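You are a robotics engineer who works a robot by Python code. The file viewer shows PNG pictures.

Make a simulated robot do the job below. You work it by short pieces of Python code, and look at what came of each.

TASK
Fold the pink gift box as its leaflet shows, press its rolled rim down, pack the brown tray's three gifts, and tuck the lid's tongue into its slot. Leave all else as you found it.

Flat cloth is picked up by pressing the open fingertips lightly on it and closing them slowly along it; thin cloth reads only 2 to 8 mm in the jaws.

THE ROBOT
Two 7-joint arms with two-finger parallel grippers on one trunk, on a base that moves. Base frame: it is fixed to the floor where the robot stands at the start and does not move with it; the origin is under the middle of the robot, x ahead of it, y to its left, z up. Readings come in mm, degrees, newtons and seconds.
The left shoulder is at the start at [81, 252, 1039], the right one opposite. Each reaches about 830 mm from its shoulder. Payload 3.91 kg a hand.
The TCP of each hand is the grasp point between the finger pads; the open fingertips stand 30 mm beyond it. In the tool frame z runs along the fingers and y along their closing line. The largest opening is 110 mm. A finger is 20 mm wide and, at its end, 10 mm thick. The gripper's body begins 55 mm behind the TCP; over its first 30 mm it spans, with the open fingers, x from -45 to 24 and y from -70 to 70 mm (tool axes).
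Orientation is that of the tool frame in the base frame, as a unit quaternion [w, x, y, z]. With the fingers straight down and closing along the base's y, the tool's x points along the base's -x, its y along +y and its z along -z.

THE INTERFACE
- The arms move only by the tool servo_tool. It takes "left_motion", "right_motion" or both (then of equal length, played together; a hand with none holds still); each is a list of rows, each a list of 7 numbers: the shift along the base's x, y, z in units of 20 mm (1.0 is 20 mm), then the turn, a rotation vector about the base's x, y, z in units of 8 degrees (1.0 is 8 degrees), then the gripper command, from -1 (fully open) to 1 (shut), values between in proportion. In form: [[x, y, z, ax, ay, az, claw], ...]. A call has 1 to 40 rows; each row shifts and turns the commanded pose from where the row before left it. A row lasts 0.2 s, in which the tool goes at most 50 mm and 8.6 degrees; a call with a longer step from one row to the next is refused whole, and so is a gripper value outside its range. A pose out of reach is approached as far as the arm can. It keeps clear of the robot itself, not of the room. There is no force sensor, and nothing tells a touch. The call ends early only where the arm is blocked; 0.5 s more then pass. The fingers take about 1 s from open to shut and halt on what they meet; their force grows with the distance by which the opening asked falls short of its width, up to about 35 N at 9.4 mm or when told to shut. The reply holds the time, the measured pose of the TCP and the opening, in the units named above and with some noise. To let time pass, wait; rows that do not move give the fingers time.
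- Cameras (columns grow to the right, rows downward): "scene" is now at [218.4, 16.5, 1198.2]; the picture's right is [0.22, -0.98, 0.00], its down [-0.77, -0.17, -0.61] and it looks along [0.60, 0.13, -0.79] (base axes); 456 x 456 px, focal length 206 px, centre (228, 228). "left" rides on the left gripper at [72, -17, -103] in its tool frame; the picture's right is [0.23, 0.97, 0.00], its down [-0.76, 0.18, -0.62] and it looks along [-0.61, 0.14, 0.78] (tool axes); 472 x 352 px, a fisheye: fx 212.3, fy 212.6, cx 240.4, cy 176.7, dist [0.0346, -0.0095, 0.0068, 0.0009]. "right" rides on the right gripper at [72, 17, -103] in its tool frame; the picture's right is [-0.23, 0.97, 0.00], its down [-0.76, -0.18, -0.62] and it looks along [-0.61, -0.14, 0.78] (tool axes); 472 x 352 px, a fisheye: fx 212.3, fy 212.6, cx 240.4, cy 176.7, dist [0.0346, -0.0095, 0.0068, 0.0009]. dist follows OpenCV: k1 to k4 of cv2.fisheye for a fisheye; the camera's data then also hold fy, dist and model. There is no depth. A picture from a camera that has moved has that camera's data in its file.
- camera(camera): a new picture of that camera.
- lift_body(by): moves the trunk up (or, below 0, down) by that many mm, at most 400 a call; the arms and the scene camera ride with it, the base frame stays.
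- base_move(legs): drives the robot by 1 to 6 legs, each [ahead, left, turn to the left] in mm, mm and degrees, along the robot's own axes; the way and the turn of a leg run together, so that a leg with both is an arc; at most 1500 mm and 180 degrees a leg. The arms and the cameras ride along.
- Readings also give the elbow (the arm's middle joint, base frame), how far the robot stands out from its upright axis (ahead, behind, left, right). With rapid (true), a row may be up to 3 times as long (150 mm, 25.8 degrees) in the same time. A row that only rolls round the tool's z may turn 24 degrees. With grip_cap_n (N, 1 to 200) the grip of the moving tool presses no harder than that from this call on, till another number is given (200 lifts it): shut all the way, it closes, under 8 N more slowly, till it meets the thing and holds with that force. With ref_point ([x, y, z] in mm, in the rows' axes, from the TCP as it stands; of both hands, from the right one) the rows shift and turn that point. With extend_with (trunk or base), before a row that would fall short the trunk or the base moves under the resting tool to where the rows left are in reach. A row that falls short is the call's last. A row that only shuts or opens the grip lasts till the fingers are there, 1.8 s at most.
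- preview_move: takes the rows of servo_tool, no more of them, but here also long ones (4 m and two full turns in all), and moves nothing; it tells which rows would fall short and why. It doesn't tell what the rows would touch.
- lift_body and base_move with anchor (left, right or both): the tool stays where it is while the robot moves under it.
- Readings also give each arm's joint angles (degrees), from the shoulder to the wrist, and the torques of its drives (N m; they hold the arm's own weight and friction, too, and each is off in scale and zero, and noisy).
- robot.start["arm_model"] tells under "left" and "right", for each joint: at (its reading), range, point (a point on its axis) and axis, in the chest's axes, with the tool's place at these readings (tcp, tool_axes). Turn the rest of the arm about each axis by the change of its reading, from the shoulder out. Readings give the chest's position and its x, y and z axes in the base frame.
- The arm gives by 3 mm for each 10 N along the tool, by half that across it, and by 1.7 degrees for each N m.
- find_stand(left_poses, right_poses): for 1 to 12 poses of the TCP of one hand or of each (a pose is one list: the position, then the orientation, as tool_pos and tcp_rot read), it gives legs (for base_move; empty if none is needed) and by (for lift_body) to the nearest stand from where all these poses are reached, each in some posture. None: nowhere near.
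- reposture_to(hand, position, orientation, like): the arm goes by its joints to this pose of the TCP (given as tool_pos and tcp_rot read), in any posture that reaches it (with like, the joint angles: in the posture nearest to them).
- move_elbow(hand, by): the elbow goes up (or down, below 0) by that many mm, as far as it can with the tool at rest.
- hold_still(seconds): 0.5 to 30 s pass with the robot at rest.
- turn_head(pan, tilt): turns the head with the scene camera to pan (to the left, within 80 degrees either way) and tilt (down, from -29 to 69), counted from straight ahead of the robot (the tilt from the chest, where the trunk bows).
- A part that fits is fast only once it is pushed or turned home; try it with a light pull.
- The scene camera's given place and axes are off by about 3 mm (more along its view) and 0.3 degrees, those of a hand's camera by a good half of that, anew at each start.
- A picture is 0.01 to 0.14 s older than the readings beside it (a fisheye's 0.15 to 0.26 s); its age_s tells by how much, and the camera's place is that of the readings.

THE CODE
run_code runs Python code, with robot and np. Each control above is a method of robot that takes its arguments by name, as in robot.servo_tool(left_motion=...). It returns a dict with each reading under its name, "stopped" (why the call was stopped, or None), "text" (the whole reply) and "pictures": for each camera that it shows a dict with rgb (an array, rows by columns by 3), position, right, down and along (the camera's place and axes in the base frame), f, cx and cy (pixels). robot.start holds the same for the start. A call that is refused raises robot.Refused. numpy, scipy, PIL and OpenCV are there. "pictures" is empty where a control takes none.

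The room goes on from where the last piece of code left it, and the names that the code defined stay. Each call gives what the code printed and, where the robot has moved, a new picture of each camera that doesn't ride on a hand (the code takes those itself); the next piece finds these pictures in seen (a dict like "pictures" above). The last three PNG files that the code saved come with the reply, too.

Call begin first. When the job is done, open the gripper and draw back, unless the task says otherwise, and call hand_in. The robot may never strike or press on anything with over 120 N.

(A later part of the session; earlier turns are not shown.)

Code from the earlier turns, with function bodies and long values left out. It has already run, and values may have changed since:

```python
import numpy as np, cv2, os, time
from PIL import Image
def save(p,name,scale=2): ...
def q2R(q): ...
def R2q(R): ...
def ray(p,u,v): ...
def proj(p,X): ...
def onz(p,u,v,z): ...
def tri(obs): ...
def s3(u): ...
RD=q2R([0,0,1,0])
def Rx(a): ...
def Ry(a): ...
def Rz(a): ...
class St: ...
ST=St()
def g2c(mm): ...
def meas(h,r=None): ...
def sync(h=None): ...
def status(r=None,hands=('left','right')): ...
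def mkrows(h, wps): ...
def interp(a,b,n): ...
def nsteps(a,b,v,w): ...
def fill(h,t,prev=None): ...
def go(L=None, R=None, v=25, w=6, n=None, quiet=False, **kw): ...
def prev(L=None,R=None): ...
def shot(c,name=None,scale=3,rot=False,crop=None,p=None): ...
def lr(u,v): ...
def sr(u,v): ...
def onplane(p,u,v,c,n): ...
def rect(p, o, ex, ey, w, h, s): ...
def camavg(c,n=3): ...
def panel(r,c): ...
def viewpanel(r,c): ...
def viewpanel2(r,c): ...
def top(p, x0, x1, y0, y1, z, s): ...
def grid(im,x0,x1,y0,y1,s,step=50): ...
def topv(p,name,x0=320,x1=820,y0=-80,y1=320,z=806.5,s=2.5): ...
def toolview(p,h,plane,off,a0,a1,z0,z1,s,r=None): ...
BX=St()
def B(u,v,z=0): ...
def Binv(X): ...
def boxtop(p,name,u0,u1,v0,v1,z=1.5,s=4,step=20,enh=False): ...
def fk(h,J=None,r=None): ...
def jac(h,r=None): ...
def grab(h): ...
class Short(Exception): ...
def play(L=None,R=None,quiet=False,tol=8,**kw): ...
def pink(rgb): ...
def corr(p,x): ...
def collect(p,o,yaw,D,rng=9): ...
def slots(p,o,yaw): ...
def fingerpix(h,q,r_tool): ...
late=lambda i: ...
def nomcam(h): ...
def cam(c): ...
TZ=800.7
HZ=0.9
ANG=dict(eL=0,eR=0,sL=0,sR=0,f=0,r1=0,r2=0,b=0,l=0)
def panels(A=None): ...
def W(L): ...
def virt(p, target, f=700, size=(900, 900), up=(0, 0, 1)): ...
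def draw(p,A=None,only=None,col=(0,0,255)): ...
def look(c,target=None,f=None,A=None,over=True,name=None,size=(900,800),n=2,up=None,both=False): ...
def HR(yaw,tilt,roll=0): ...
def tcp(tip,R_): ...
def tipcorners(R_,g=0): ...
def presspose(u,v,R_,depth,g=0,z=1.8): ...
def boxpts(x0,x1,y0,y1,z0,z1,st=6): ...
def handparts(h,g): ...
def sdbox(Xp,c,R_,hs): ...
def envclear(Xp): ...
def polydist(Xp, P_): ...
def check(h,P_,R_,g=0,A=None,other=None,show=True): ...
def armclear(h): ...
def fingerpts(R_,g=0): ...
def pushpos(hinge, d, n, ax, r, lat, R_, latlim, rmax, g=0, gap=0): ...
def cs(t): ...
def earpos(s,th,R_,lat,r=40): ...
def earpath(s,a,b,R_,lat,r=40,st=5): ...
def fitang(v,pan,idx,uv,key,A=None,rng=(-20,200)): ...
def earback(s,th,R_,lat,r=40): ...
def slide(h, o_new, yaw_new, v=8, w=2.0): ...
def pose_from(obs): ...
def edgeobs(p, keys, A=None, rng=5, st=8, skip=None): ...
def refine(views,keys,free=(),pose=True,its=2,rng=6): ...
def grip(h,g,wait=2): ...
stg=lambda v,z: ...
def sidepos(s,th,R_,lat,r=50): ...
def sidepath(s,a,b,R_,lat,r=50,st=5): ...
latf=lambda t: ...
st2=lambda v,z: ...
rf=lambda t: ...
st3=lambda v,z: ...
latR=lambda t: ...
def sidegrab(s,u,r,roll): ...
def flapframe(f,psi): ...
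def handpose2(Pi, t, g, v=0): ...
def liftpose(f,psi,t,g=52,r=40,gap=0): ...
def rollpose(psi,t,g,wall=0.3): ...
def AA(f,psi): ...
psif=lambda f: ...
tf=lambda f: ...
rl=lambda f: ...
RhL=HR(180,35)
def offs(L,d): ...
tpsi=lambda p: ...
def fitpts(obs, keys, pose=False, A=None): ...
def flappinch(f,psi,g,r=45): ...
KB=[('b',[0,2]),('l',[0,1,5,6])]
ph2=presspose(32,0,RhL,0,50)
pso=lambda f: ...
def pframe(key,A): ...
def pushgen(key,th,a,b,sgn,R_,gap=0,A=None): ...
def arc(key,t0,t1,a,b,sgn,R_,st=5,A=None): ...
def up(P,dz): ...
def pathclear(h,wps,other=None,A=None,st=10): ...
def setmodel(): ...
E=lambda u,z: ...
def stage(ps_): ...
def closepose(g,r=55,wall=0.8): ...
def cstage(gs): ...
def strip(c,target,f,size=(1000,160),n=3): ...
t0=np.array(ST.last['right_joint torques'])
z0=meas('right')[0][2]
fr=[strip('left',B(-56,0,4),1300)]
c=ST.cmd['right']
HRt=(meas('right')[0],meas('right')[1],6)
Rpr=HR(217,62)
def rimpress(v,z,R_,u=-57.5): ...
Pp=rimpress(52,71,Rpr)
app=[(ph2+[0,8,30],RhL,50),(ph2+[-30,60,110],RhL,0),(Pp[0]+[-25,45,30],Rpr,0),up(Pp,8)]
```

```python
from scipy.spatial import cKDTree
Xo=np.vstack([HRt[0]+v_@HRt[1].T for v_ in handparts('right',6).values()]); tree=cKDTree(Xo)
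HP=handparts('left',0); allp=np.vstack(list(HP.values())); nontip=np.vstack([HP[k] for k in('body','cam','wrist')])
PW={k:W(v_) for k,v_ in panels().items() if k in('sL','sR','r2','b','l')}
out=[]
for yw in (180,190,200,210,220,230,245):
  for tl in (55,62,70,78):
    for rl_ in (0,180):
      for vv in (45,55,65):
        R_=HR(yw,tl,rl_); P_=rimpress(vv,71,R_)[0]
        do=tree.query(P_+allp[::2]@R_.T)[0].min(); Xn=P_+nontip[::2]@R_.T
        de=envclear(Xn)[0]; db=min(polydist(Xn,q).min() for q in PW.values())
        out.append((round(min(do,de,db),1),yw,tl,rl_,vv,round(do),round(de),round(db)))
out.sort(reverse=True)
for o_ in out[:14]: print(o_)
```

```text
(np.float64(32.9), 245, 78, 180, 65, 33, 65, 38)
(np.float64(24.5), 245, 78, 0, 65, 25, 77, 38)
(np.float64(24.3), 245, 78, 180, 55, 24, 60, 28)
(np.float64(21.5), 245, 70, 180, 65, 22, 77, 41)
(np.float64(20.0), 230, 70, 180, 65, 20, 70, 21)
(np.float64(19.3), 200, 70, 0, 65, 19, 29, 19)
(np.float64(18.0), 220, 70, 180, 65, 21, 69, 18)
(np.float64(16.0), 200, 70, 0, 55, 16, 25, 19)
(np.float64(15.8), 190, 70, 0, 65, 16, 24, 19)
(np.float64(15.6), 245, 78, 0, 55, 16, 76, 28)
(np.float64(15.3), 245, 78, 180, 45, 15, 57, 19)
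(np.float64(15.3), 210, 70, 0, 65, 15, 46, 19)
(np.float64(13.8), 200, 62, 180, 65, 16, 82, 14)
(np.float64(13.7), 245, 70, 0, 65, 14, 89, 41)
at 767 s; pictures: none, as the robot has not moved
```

```python
Rpr=HR(199,70); Pp=rimpress(62,71,Rpr)
back=-Rz(BX.yaw+199)[:,0]
app=[(ph2+[0,8,30],RhL,50),(ph2+[-20,70,100],RhL,0),(Pp[0]+back*90+[0,0,25],Rpr,0),(Pp[0]+back*20+[0,0,8],Rpr,0),up(Pp,5)]
pathclear('left',app,HRt); prev(L=app+[Pp])
go(L=app[0],v=10,quiet=True); go(L=app[1:3],v=16,quiet=True); print(armclear('left'))
go(L=app[3:],v=10); print(armclear('left'))
look('scene',B(-40,30,60),f=1600);look('right',B(-55,55,60),f=620,over=False);look('left',B(-56,0,25),f=700)
```

```text
path: box (3.8, 'tip', 'base', 0) env (5.6, 'tip', 'table', 0) other 14.0
every row is in reach
('left', 'table', 94)
left pos [405.7  24.  895.3] err [-0.5 -2.1 -1.1] roterr [ 0.3 -0.1  0.2] open 0.0 J [ 88.  23. -62. 109.  66. -40.  -4.]
clock 774.2 stopped None
('left', 'table', 57)
at 774 s; pictures: scene, scene.png, right.png, left.png
```

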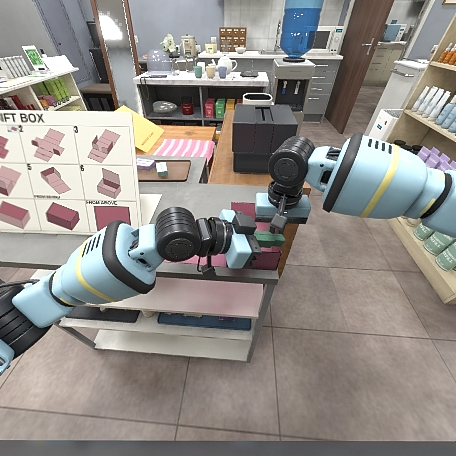

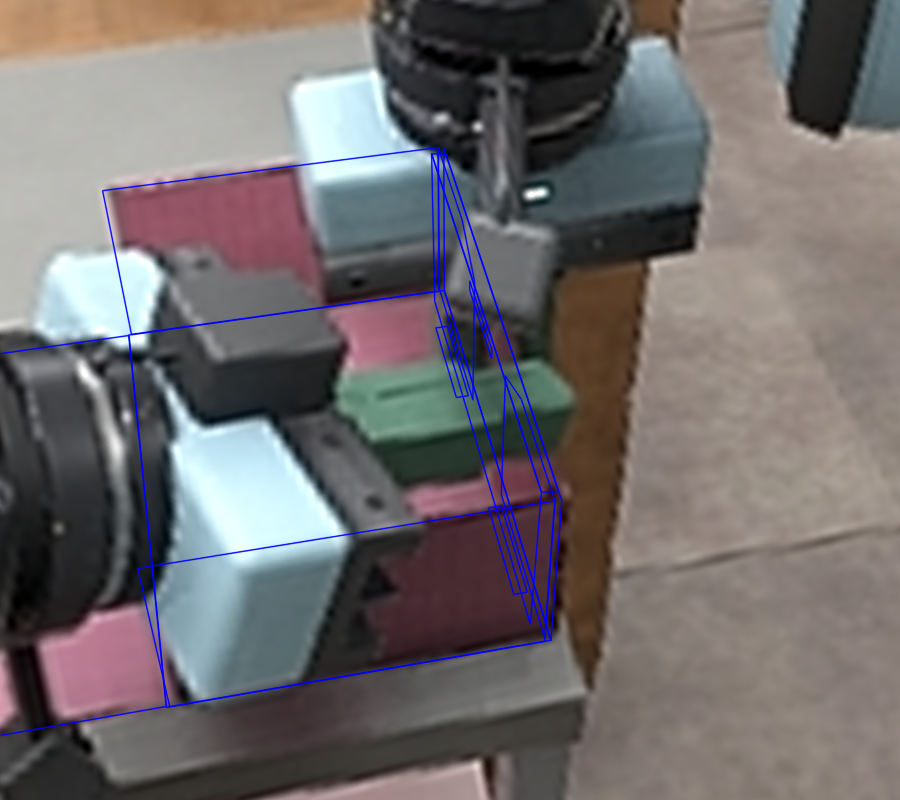

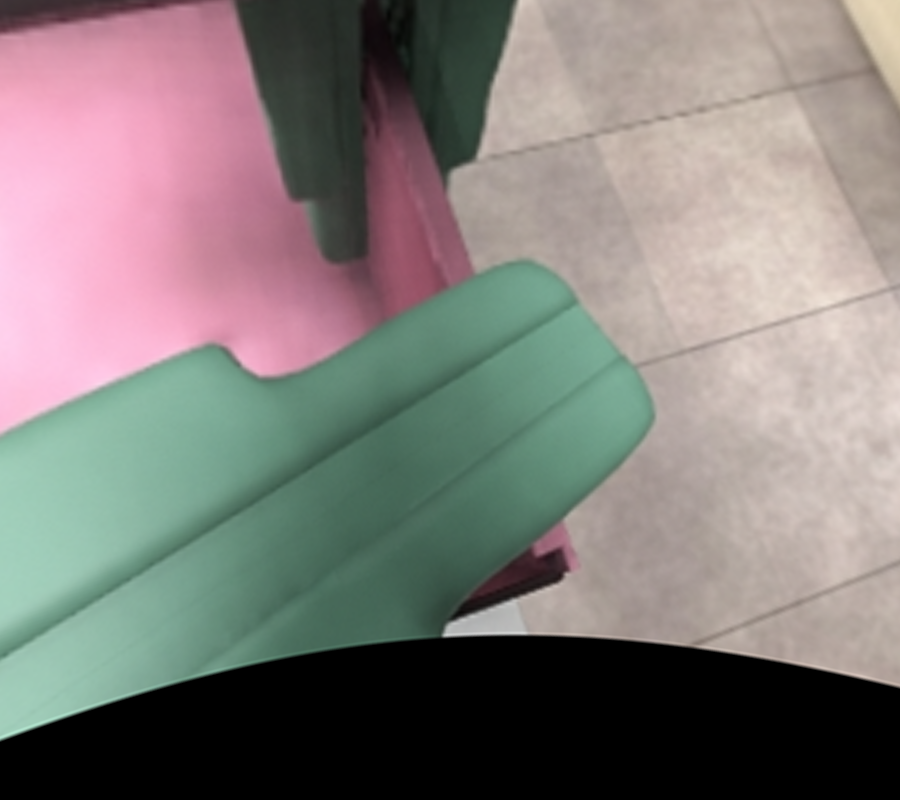

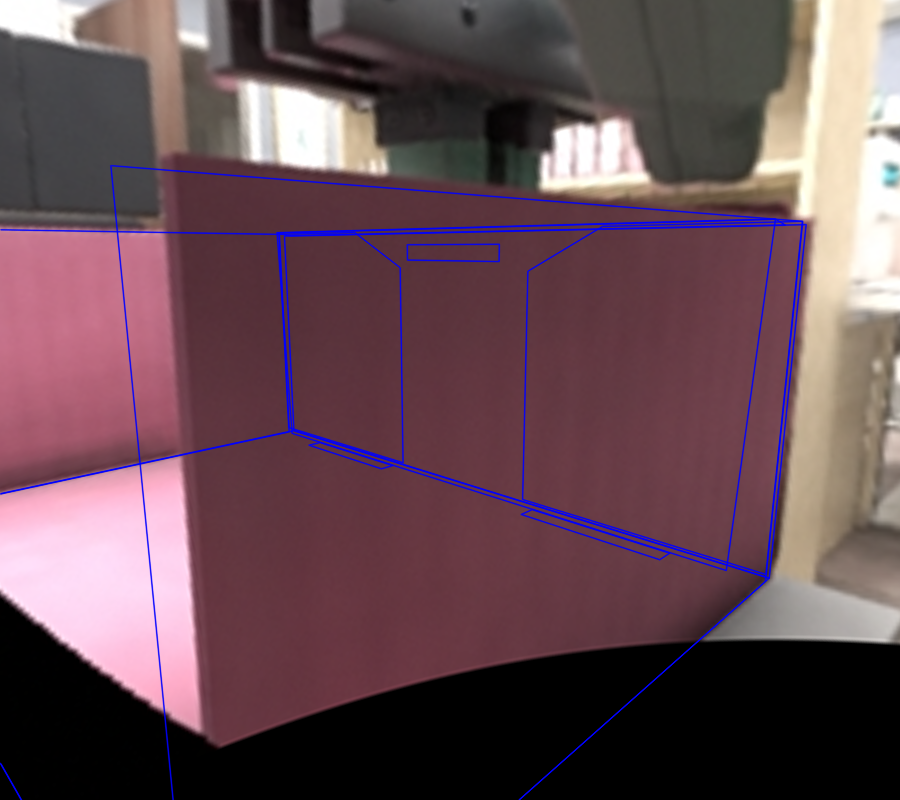

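```python
c=ST.cmd['right']; play(R=[(c[0]+[0,0,1.5],c[1],0)]*4,tol=22,grip_cap_n=6)
def lowz(h):
    P_,R_,g=meas(h); return (P_+R_[:,2]*30+tipcorners(R_))[:,2].min()-TZ
t0=np.array(ST.last['left_joint torques'])
fr=[]; tgt=B(-56,60,68)
for k in range(12):
    c=ST.cmd['left']; r=play(L=[(c[0]-[0,0,0.75],c[1],0),(c[0]-[0,0,1.5],c[1],0)],tol=22,quiet=True)
    F=np.linalg.lstsq(jac('left'),np.array(r['left_joint torques'])-t0,rcond=None)[0]
    print(k,'tip z',round(lowz('left'),2),'err',meas('left')[0]-ST.cmd['left'][0],'F',F,'R',meas('right')[0],meas('right')[2])
    if k%2: fr.append(strip('left',tgt,1500,size=(800,200)))
    if F[2]<-28: break
Image.fromarray(np.vstack(fr)).save('a.png')
look('right',B(-55,45,50),f=620,over=False)
```

```text
right pos [475.2  -5.3 845. ] err [0.7 0.5 1.6] roterr [-0.2 -0.4  0. ] open 5.7 J [122.  25. -89.  85.  88. -90.  64.]
clock 775.5 stopped None
0 tip z 72.88 err [-0.  -1.2 -1.5] F [-0.7  1.3  0.1] R [475.2  -5.3 845. ] 5.7
1 tip z 71.13 err [-1.1 -1.5 -1.7] F [-1.1  0.7 -1.1] R [474.3  -5.2 844.8] 5.7
2 tip z 70.95 err [-1.3 -1.6 -0.6] F [-0.   1.1 -3.6] R [473.5  -5.7 845. ] 5.7
3 tip z 71.89 err [ 0.9 -1.2  1.8] F [-0.3  0.  -4.9] R [473.5  -5.7 845. ] 5.7
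4 tip z 70.62 err [-1.2 -4.2  1.9] F [ 0.5 -0.3 -6.4] R [473.5  -5.7 845. ] 5.7
5 tip z 70.52 err [-1.3 -4.3  3.2] F [-1.   2.4 -9.8] R [473.5  -5.7 845. ] 5.7
6 tip z 70.37 err [-1.4 -4.2  4.5] F [ -2.4   5.2 -11.3] R [473.4  -5.7 845. ] 5.7
7 tip z 70.44 err [-1.5 -4.1  5.9] F [ -3.6   6.5 -13.8] R [473.4  -5.7 845. ] 5.7
8 tip z 71.43 err [-0.9 -2.3  8.4] F [ -1.2   1.4 -16.3] R [473.4  -5.7 845. ] 5.7
9 tip z 71.28 err [-1.  -2.3  9.6] F [ -3.9   7.  -18.2] R [473.3  -5.6 845. ] 5.8
10 tip z 69.43 err [-1.6 -2.   9.2] F [ -1.2   1.3 -20.5] R [473.2  -5.6 845. ] 6.1
11 tip z 69.02 err [-1.6 -1.8 10.2] F [  1.    1.6 -21. ] R [473.2  -5.5 844.9] 6.2
at 783 s; pictures: scene, a.png, right.png
```

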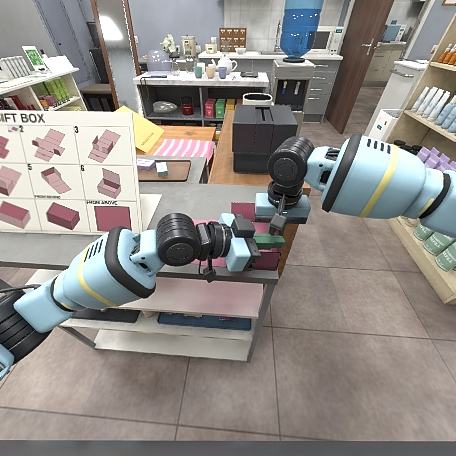

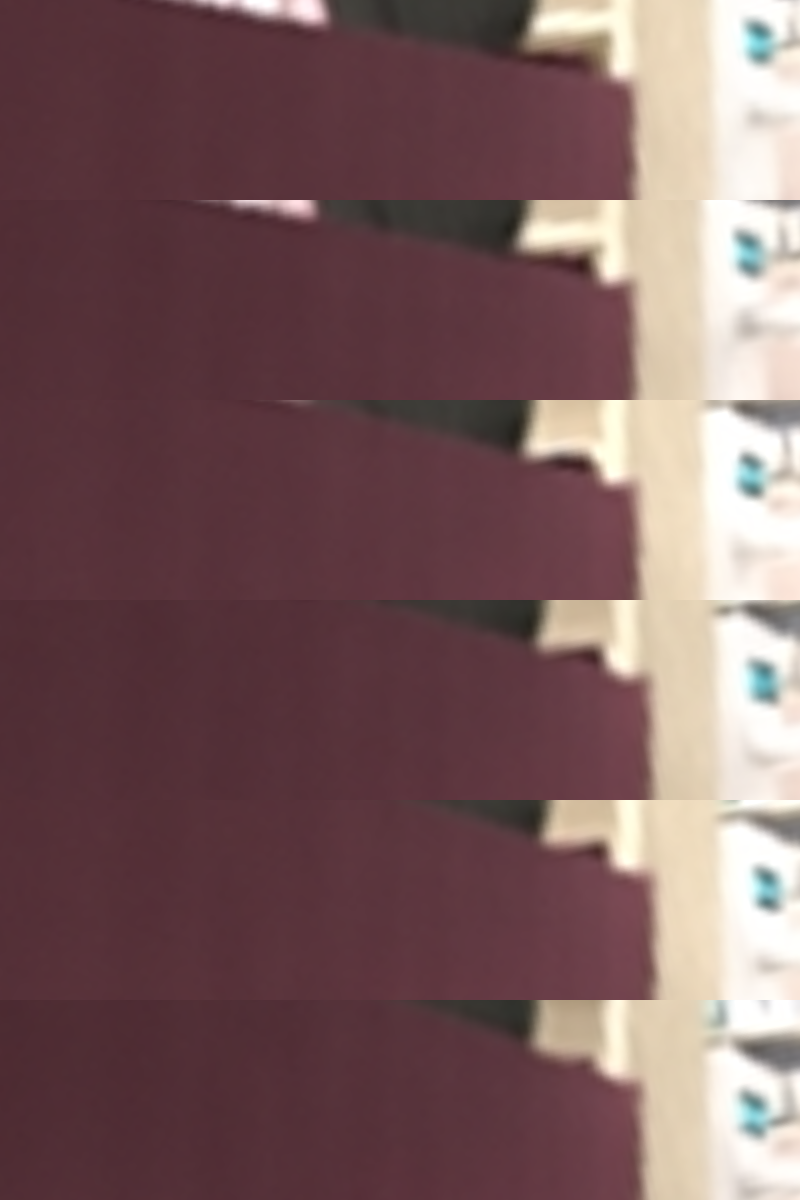

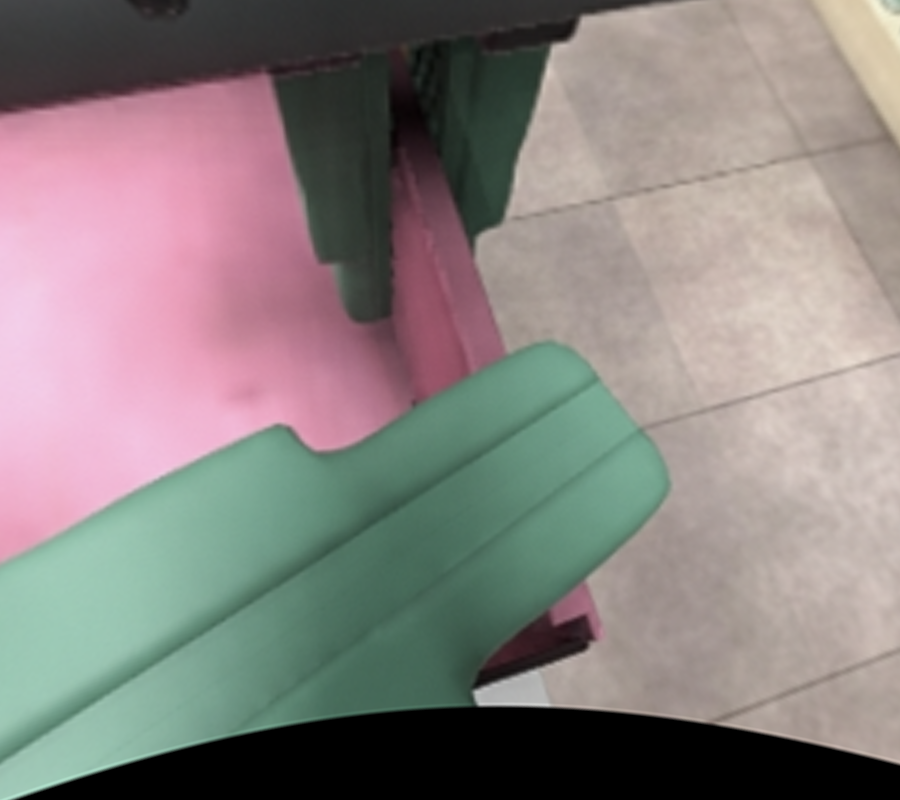

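```python
for k in range(3):
    c=ST.cmd['left']; r=play(L=[(c[0]-[0,0,0.75],c[1],0),(c[0]-[0,0,1.5],c[1],0)],tol=25,quiet=True)
    F=np.linalg.lstsq(jac('left'),np.array(r['left_joint torques'])-t0,rcond=None)[0]
    print(k,'tip z',round(lowz('left'),2),'err',meas('left')[0]-ST.cmd['left'][0],'F',F,'R',meas('right')[0],meas('right')[2])
fr=[strip('left',tgt,1500,size=(800,200))]
ST.last=robot.hold_still(seconds=25); print(lowz('left'),meas('right')[2]); fr.append(strip('left',tgt,1500,size=(800,200)))
go(L=up(Pp,6),v=3,tol=25); fr.append(strip('left',tgt,1500,size=(800,200)))
Image.fromarray(np.vstack(fr)).save('a.png')
go(L=[(Pp[0]+back*25+[0,0,10],Rpr,0),(Pp[0]+back*90+[0,0,25],Rpr,0),(ph2+[-20,70,100],RhL,50),(ph2+[0,8,30],RhL,50),(ph2+[0,0,8],RhL,50)],v=14)
look('right',B(-50,30,40),f=620,over=False);look('left',B(-60,0,10),f=1100,over=False,size=(1000,400),n=4)
```

```text
0 tip z 69.33 err [-0.2 -1.8 11.9] F [ -2.5   3.3 -24.6] R [473.2  -5.5 844.9] 6.2
1 tip z 69.22 err [-0.2 -1.7 13.2] F [ -4.3   4.  -28.1] R [473.2  -5.4 844.9] 6.4
2 tip z 69.15 err [-0.3 -1.6 14.5] F [ -2.7   3.4 -29.6] R [473.2  -5.4 844.9] 6.4
68.02330011606023 6.4
left pos [406.1  25.9 895.2] err [-0.1 -0.2 -2.2] roterr [0.2 0.1 0.1] open 0.0 J [ 89.  24. -63. 109.  66. -39.  -4.]
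clock 811.8 stopped None
left pos [483.1 102.6 837.4] err [ 0.8 -1.3 -3.4] roterr [-0.  0. -0.] open 50.0 J [105.  19. -69.  78.  92. -73. -42.]
clock 817.0 stopped None
at 817 s; pictures: scene, a.png, right.png, left.png
```

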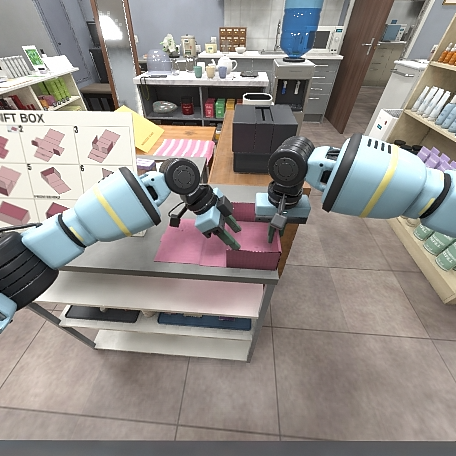

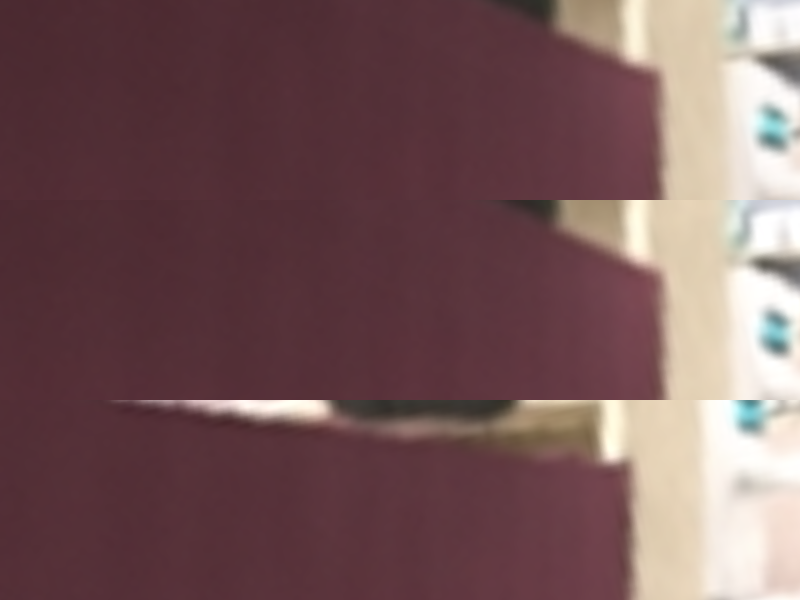

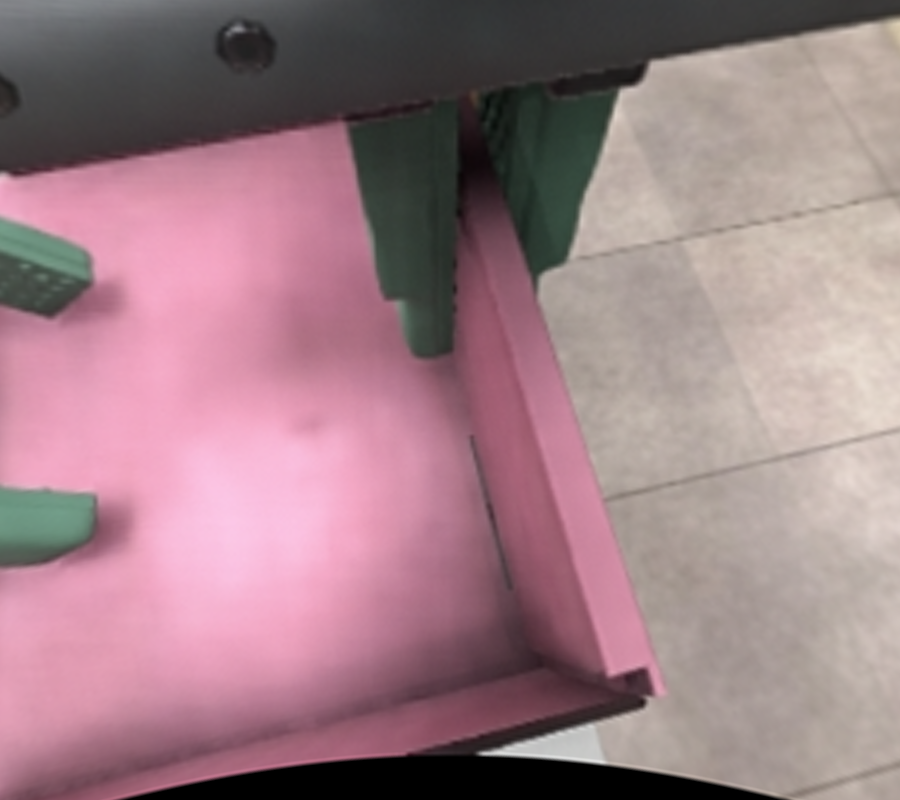

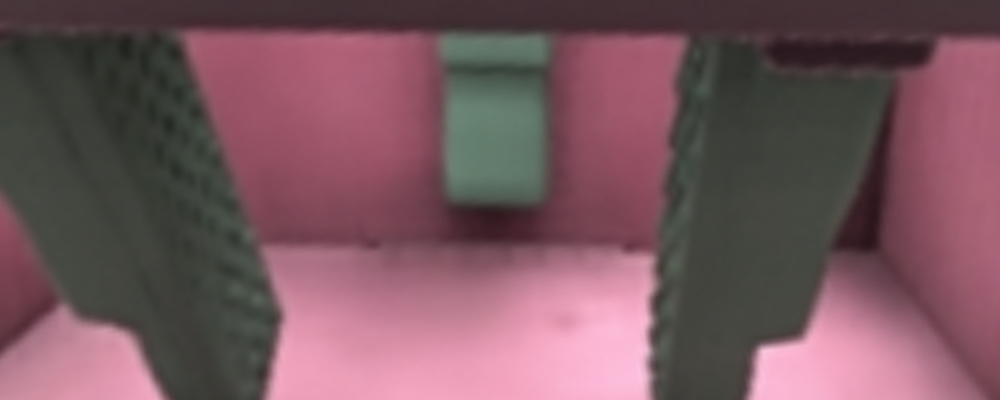

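```python
sync_true=None
c=ST.cmd['right']
play(R=[(c[0],c[1],10)]*3+[(c[0],c[1],14)]*3+[(c[0],c[1],30)]*3,tol=14,grip_cap_n=200)
ST.last=robot.hold_still(seconds=3)
look('right',B(-50,30,40),f=620,over=False,name='a');look('left',B(-60,0,10),f=1100,over=False,size=(1000,400),n=4)
ANG.update(r1=90,r2=90)
go(R=(c[0]+[0,0,95],),v=12)
ps=camavg('scene'); refine([ps],KB)
look('scene',B(-20,0,30),f=1500)
```

```text
right pos [473.3  -4.7 845. ] err [-1.2  1.1  1.6] roterr [-0.2 -0.4 -0.1] open 30.3 J [122.  25. -89.  85.  88. -90.  64.]
clock 819.1 stopped None
right pos [472.5  -5.  940.7] err [-2.   0.8  2.3] roterr [-0.2 -0.4 -0.1] open 30.3 J [130.  24. -84.  83.  94. -99.  64.]
clock 824.1 stopped None
refined [478.4  54.   85.7] n 39 rms 0.26
at 824 s; pictures: scene, a.png, left.png, scene.png
```

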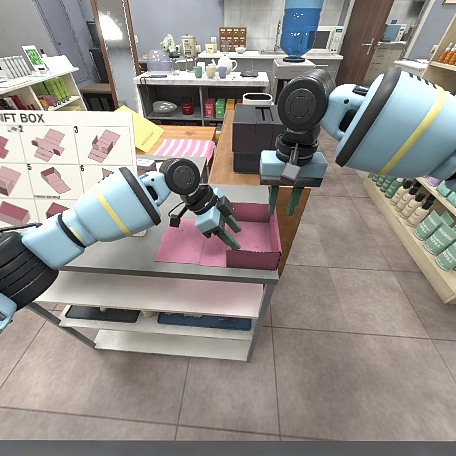

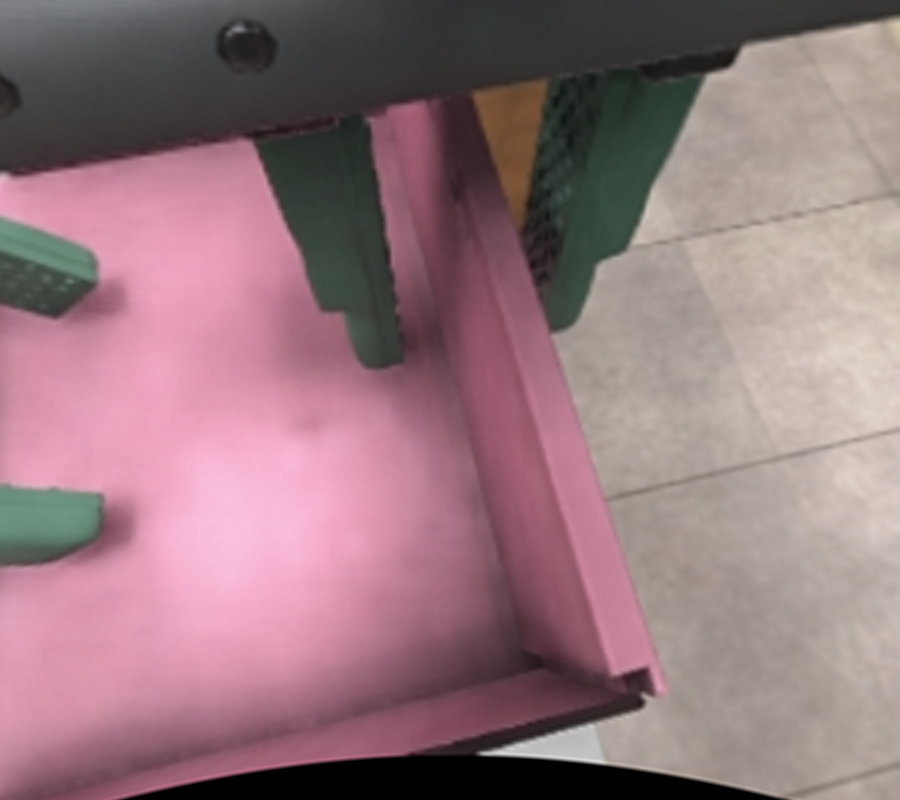

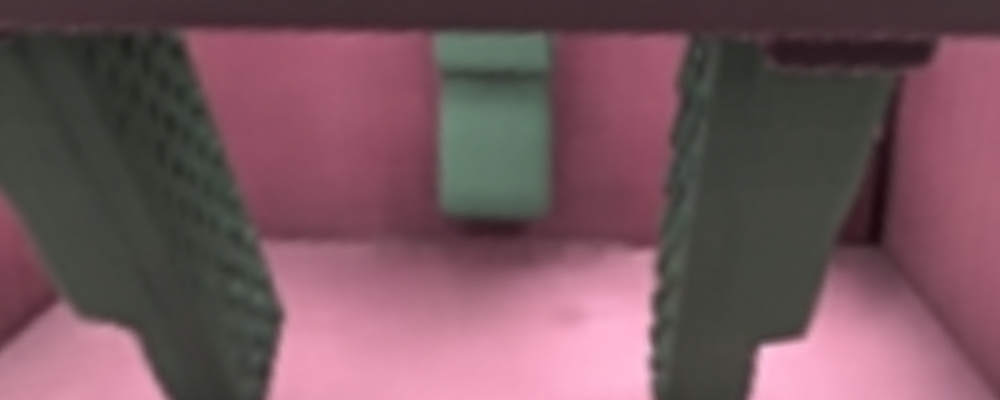

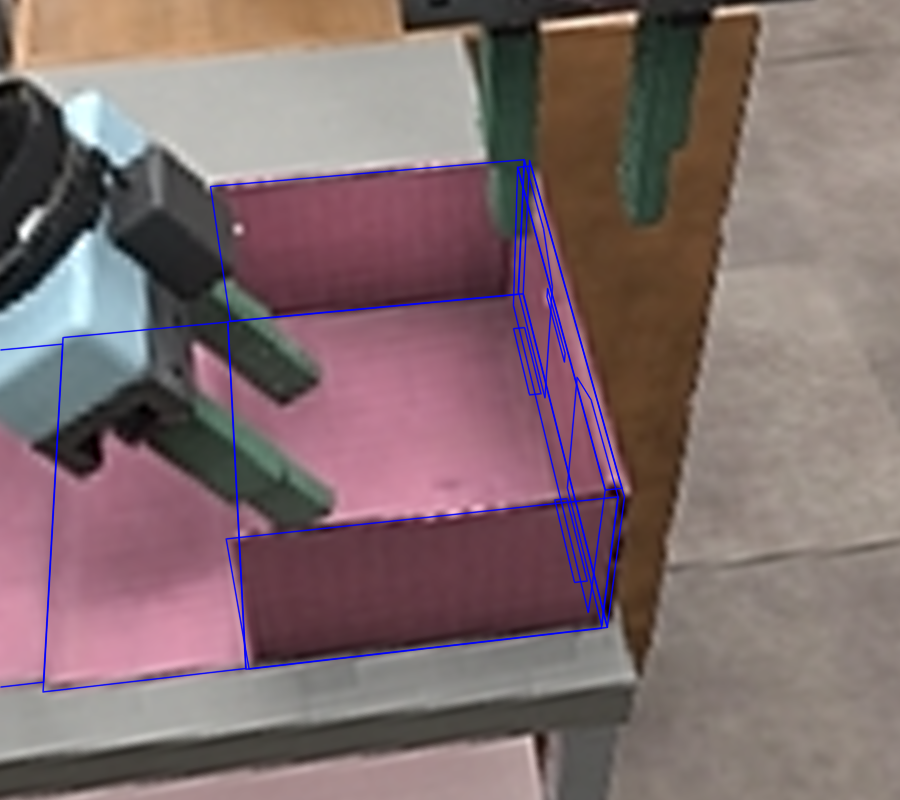

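```python
def frontgrab(g,z=16,v=0,roll=90): R_=HR(0,0,roll); return (tcp(B(-58.3,v,z),R_),R_,g)
def lidframe(b,l):
    h=np.array([58,HZ])+64.5*np.array(cs(b)); d=np.array(cs(b+l)); return h,d,np.array([-d[1],d[0]])
def handposeL(Pi,t,g,v):
    bb=np.array([-cs(t)[0],cs(t)[1]]); c=Pi-bb*g/2; R_=HR(180,t,-90); return (tcp(B(c[0],v,c[1]),R_),R_,g)
def liftlid(b,l,t,g=70,r=66,gap=0,v=45):
    h,d,n=lidframe(b,l); bb=np.array([-cs(t)[0],cs(t)[1]]); a=np.array([-cs(t)[1],-cs(t)[0]])
    pts=[0*bb,8*bb,10*bb-3*a,10*bb-28*a,14*bb-31*a,14*bb-(111.3-r)*a]; pts=np.array([q for q in pts if q@d+r<=112])
    s=(pts@n).max()+0.8+gap
    return handposeL(h+r*d-s*n,t,g,v)
go(L=[(ph2+[0,10,40],RhL,50),(ph2+[-40,120,150],RhL,70)],v=14,quiet=True)
old=(BX.o.copy(),BX.yaw)
G0=frontgrab(30)
BX.o=np.array([455,66,TZ]); BX.yaw=112
G1=frontgrab(6)
lf=lambda b: np.interp(b,[0,10,93],[0,7,9]); tb=lambda b: np.interp(b,[0,93],[84,77]); rb=lambda b: np.interp(b,[0,93],[68,58])
SL1=[liftlid(0,0,84,r=140,gap=-110),liftlid(0,0,84,r=140,gap=10),liftlid(0,0,84,r=68,gap=10)]
for s_ in SL1: check('left',*s_)
for b in (0,20,45,70,93): check('left',*liftlid(b,lf(b),tb(b),r=rb(b)),A=dict(b=b,l=lf(b)),other=G1)
check('right',*G1,A=dict(b=94,l=14))
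prev(L=SL1+[liftlid(b,lf(b),tb(b),r=rb(b)) for b in (0,20,45,70,93)]); prev(R=[G0,G1])
BX.o,BX.yaw=old
```

```text
tip:table 73.9 [] | fing:table 86.5 [] | body:table 85.5 [] | cam:table 184.1 [] | wrist:table 125.8 []
tip:table 67.1 [('l', 29.2)] | fing:table 80.0 [] | body:table 73.1 [] | cam:table 166.0 [] | wrist:table 105.8 []
tip:table 35.5 [('l', 15.3)] | fing:table 48.4 [('l', 9.7)] | body:table 41.6 [] | cam:table 134.4 [] | wrist:table 74.9 []
tip:table 35.5 [('l', 5.3)] | fing:table 48.4 [('l', -0.2)] | body:table 41.6 [] | cam:table 134.4 [] | wrist:table 74.2 [] | other 210.7
tip:table 36.0 [('l', -0.7)] | fing:table 49.0 [('l', 5.3)] | body:table 40.7 [] | cam:table 134.5 [] | wrist:table 73.8 [] | other 176.8
tip:table 26.6 [('l', -0.2)] | fing:table 38.9 [('l', 16.2)] | body:table 46.5 [] | cam:table 141.4 [] | wrist:table 86.3 [] | other 136.1
tip:table 41.5 [('l', -0.9)] | fing:table 45.9 [('l', 25.2)] | body:table 44.3 [] | cam:table 146.3 [] | wrist:table 96.3 [] | other 84.9
tip:table 44.3 [('l', -0.1), ('b', 3.1)] | fing:table 47.1 [('l', 29.8)] | body:table 41.2 [] | cam:table 138.2 [] | wrist:table 92.3 [] | other 33.1
tip:table 16.0 [('f', -0.6), ('r2', -0.3)] | fing:table 46.0 [('f', -0.6), ('r2', -0.3)] | body:table 101.0 [('l', 13.3)] | cam:table 143.0 [] | wrist:table 156.0 []
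every row is in reach
every row is in reach
at 828 s; pictures: scene
```

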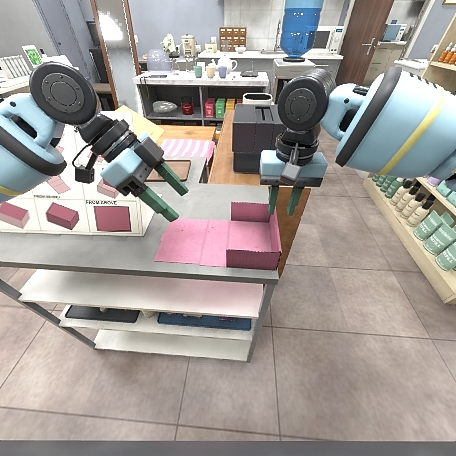

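```python
go(L=([340,380,960],Rz(-70)@Ry(-55)@RD,70),R=up(G0,80),v=18,quiet=True)
go(R=up(G0,-1.5),v=10)
c=ST.cmd['right']; play(R=[(c[0],c[1],0)]*3,grip_cap_n=25)
slide('right',(455,66),112,v=5,w=2)
ps=camavg('scene'); refine([ps],KB)
look('scene',B(60,0,20),f=1100)
```

```text
right pos [473.   -2.4 847. ] err [-1.1  1.7  1.8] roterr [-0.4 -0.4 -0.1] open 30.3 J [122.  25. -89.  85.  88. -90.  65.]
clock 832.6 stopped None
right pos [473.9  -3.8 845.5] err [-0.2  0.3  0.3] roterr [-0.2 -0.4 -0.1] open 6.0 J [122.  25. -89.  85.  88. -90.  65.]
clock 834.3 stopped None
right pos [475.2  13.7 847.5] err [-1.6  1.8  2.3] roterr [ 0.2 -0.4  0.1] open 6.0 J [121.  22. -88.  83.  88. -90.  39.]
clock 837.4 stopped None
refined [455.8  67.8 112.2] n 37 rms 0.14
at 837 s; pictures: scene, scene.png
```

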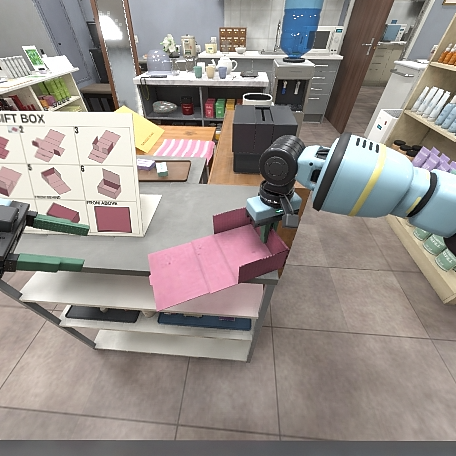

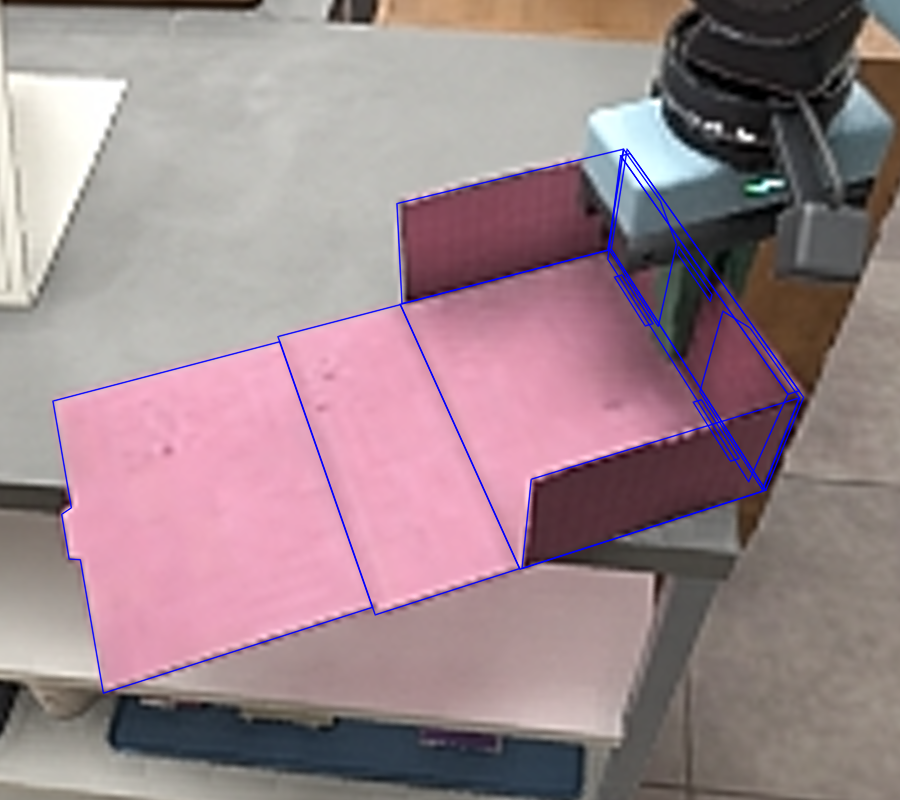

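```python
tb=lambda b: np.interp(b,[0,60,93],[84,80,81])
SL1=[liftlid(0,0,84,r=140,gap=-110),liftlid(0,0,84,r=140,gap=10),liftlid(0,0,84,r=68,gap=10)]
HRt=(meas('right')[0],meas('right')[1],6)
assert pathclear('left',SL1,HRt)>3
go(L=SL1[:2],v=16,quiet=True); print(armclear('left')); go(L=SL1[2],v=10); print(armclear('left'))
go(L=[liftlid(0,0,84,r=68)]+[liftlid(b,lf(b),tb(b),r=rb(b)) for b in np.arange(2.5,85.1,2.5)],n=1)
status(hands=['right'])
A_=dict(b=85,l=9)
look('scene',B(30,0,60),f=1300,A=A_);look('left',B(58,45,60),f=380,A=A_);look('right',B(30,0,30),f=330,A=A_)
```

```text
path: box (9.7, 'fing', 'l', 2) env (35.5, 'tip', 'table', 2) other 215.5
('left', 'table', 114)
left pos [329.7 256.3 738.5] err [ 0.3 -1.8 -2.2] roterr [-0.1  0.  -0.3] open 70.1 J [ 34.  49. -32. 113. 129. -30.  -1.]
clock 844.8 stopped None
('left', 'table', 84)
left pos [379.8 138.5 894.3] err [ 2.2 -1.6 -0.7] roterr [-0.4  0.  -0. ] open 70.1 J [ 77.  46. -59. 125.  63. -21.  89.]
clock 852.3 stopped None
right pos [475.7  13.7 847.4] err [-1.1  1.8  2.2] roterr [-0.2 -0.3  0.1] open 6.1 J [122.  22. -89.  83.  89. -90.  39.]
clock 852.3 stopped None
at 852 s; pictures: scene, scene.png, left.png, right.png
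```

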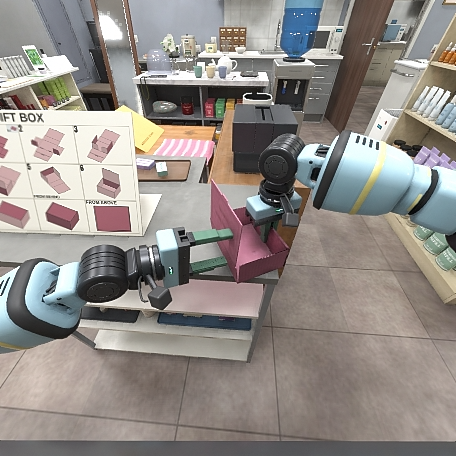

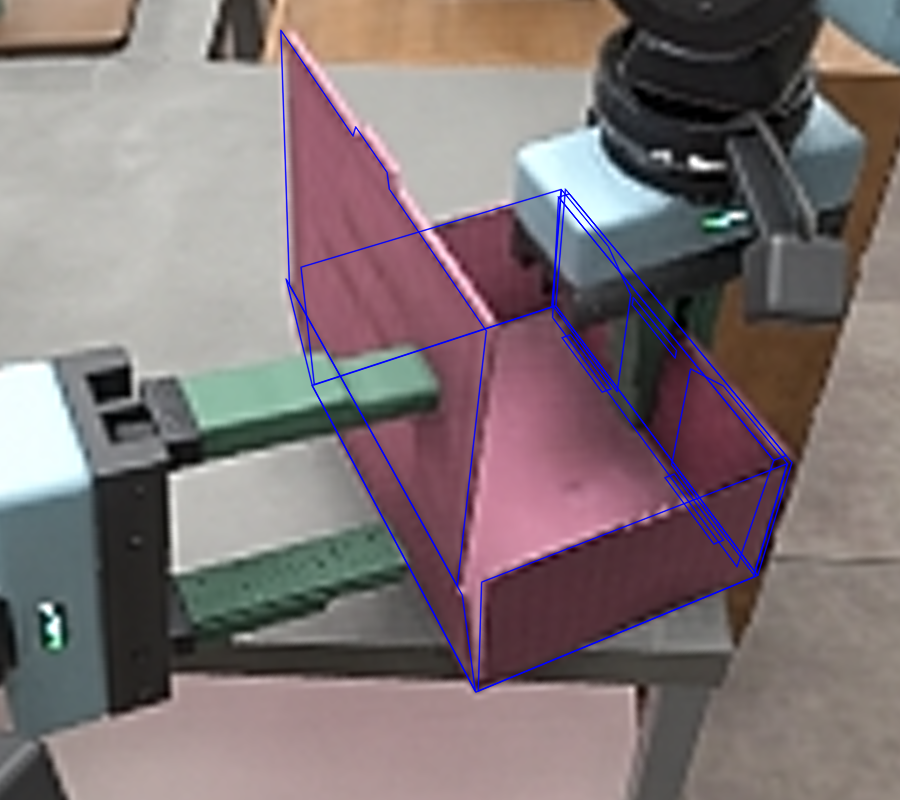

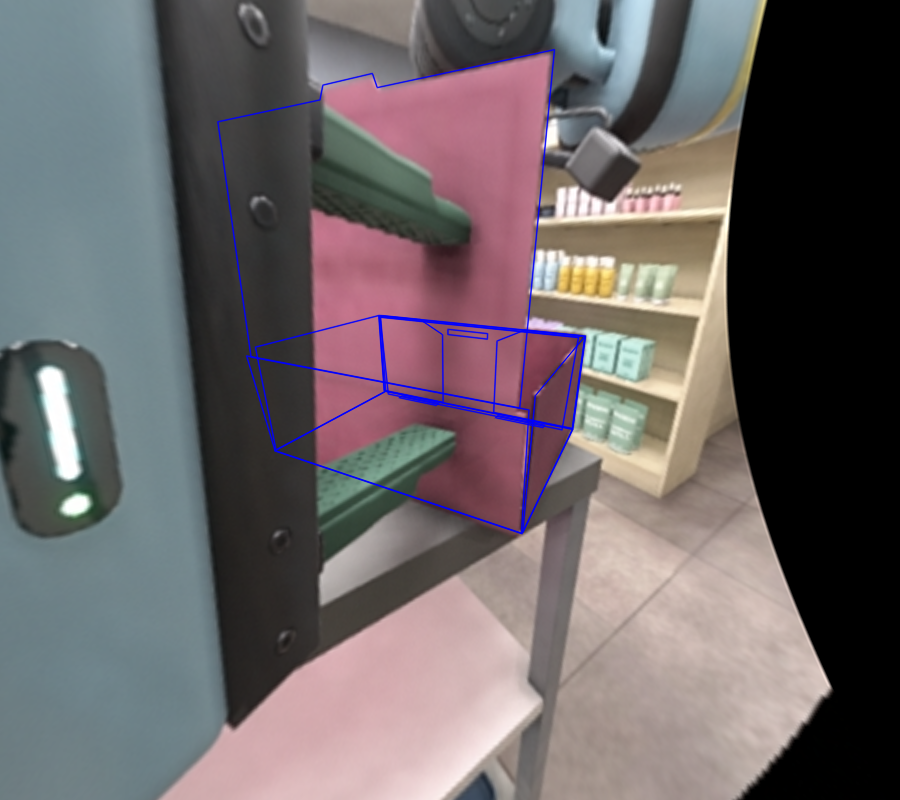

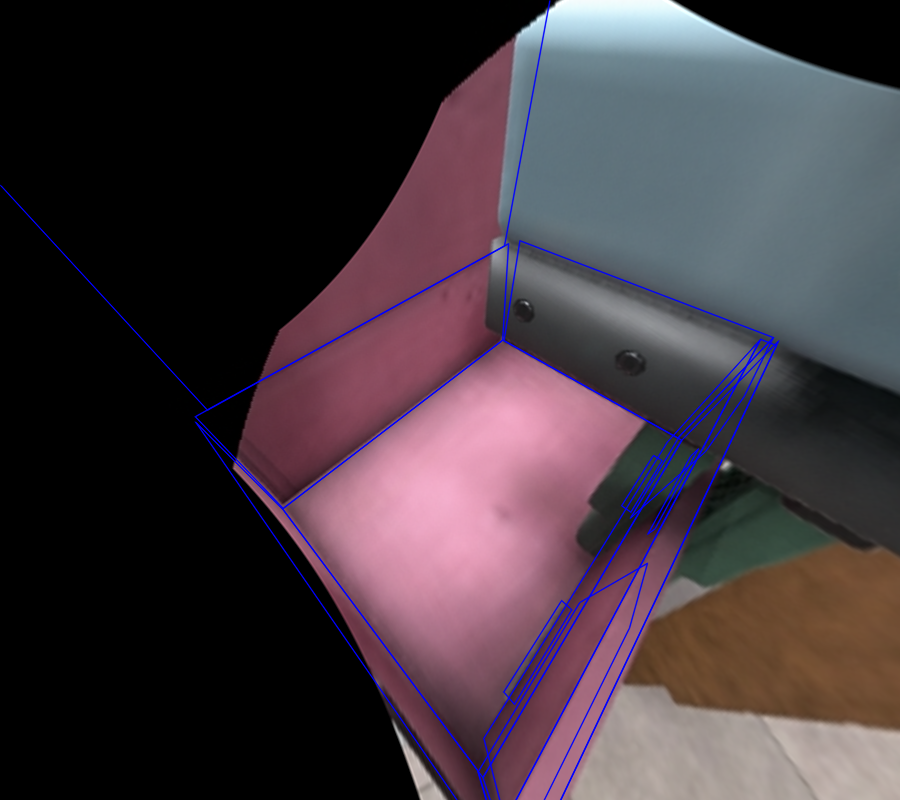

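```python
t0=np.array(ST.last['left_joint torques'])
for b in (87.5,90,92,94):
    r=go(L=liftlid(b,9,80.5,r=58),n=2,quiet=True)
    F=np.linalg.lstsq(jac('left'),np.array(r['left_joint torques'])-t0,rcond=None)[0]
    print(b,Rz(-BX.yaw)@(meas('left')[0]-ST.cmd['left'][0]),Rz(-BX.yaw)@F,meas('right')[0])
A_=dict(b=92,l=10)
look('scene',B(30,0,60),f=1300,A=A_);look('left',B(58,60,60),f=600,A=A_,both=True,size=(600,800))
```

```text
87.5 [-1.4  1.1 -1.9] [-1.1 -0.4  0.8] [475.7  13.7 847.3]
90 [-1.4  0.6 -1.8] [-0.2 -0.2  0.4] [477.7  13.9 847.4]
92 [-1.2 -0.2 -0.7] [-4.   0.5  0.5] [477.9  13.4 847.2]
94 [ 0.2  1.2 -1. ] [-8.2 -1.4  0.2] [477.5  10.2 845.6]
at 855 s; pictures: scene, scene.png, left.png
```

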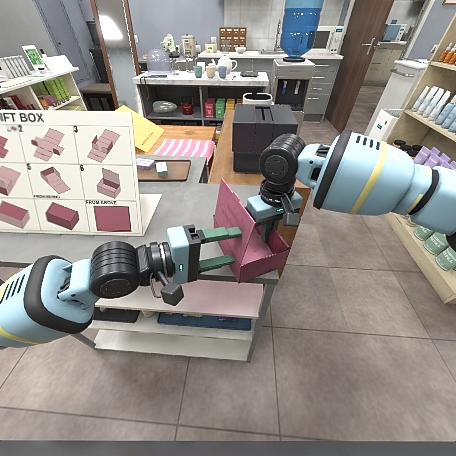

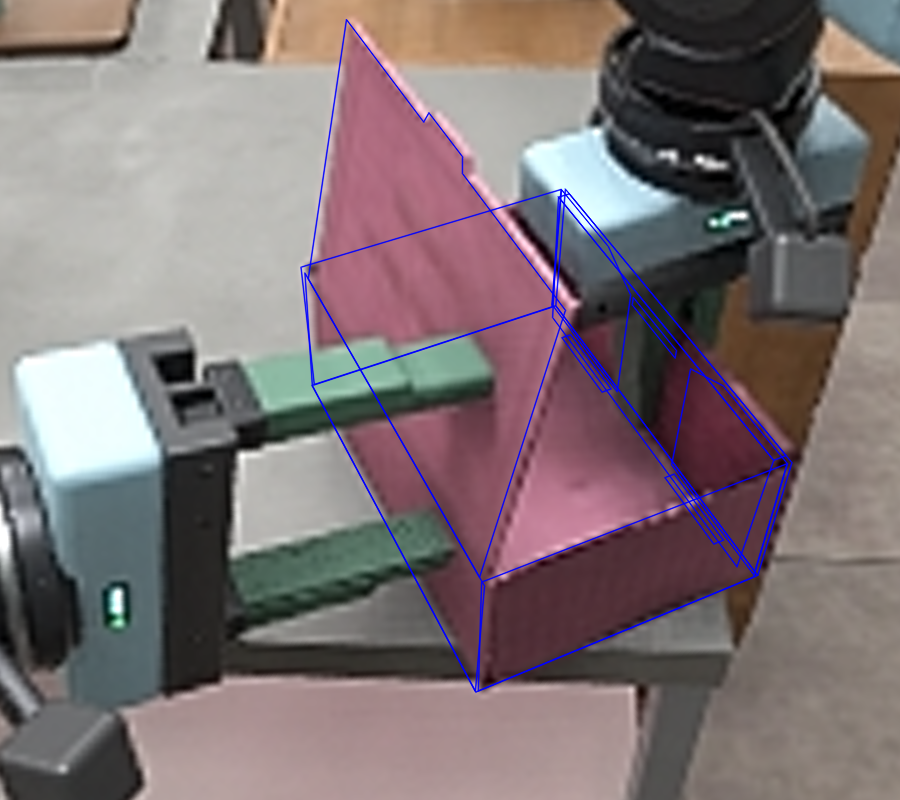

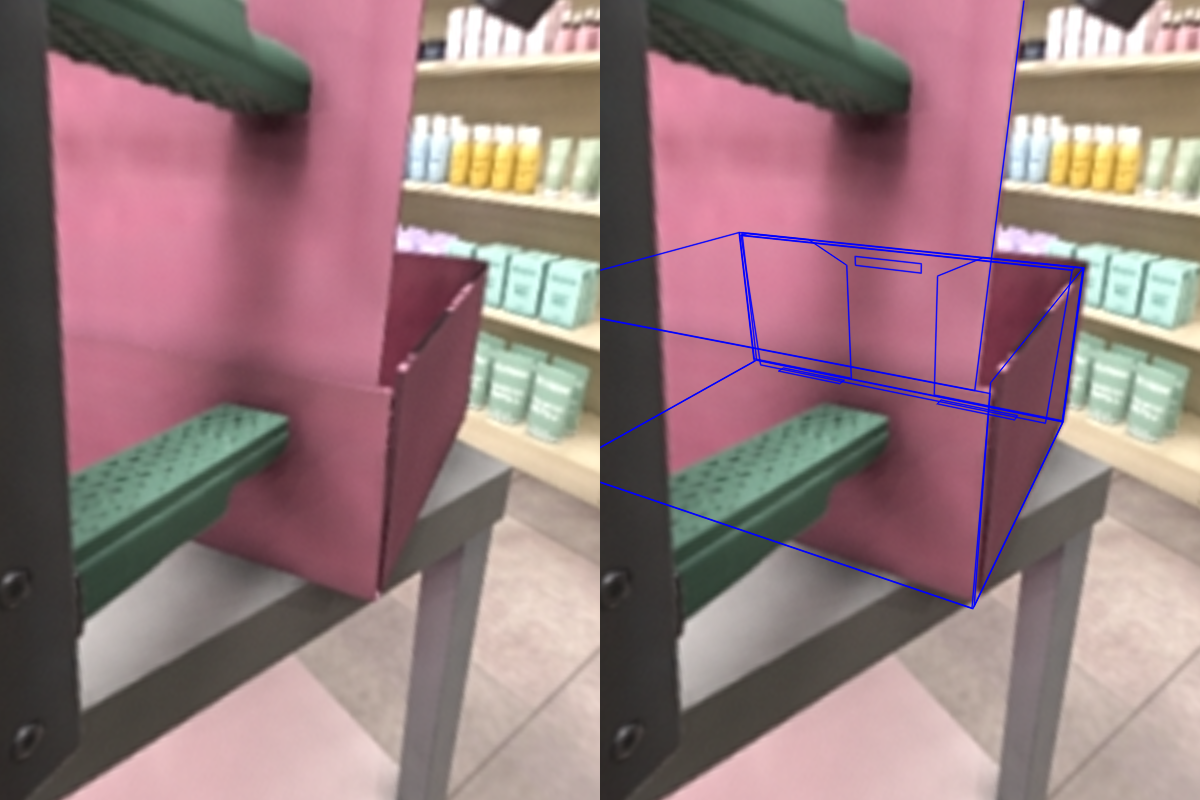

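```python
go(L=liftlid(93.2,9,80.5,r=58),n=2,quiet=True)
ST.last=robot.hold_still(seconds=25)
go(L=[liftlid(b,9,80.5,r=58) for b in (85,75,65,55)],v=10,quiet=True)
c=ST.cmd['left']; go(L=(c[0]+Rz(BX.yaw)[:,0]*60+[0,0,40],),v=16,quiet=True)
ANG.update(b=70,l=2)
look('scene',B(30,0,60),f=1300);look('left',B(58,30,70),f=500)
```

```text
at 885 s; pictures: scene, scene.png, left.png
```

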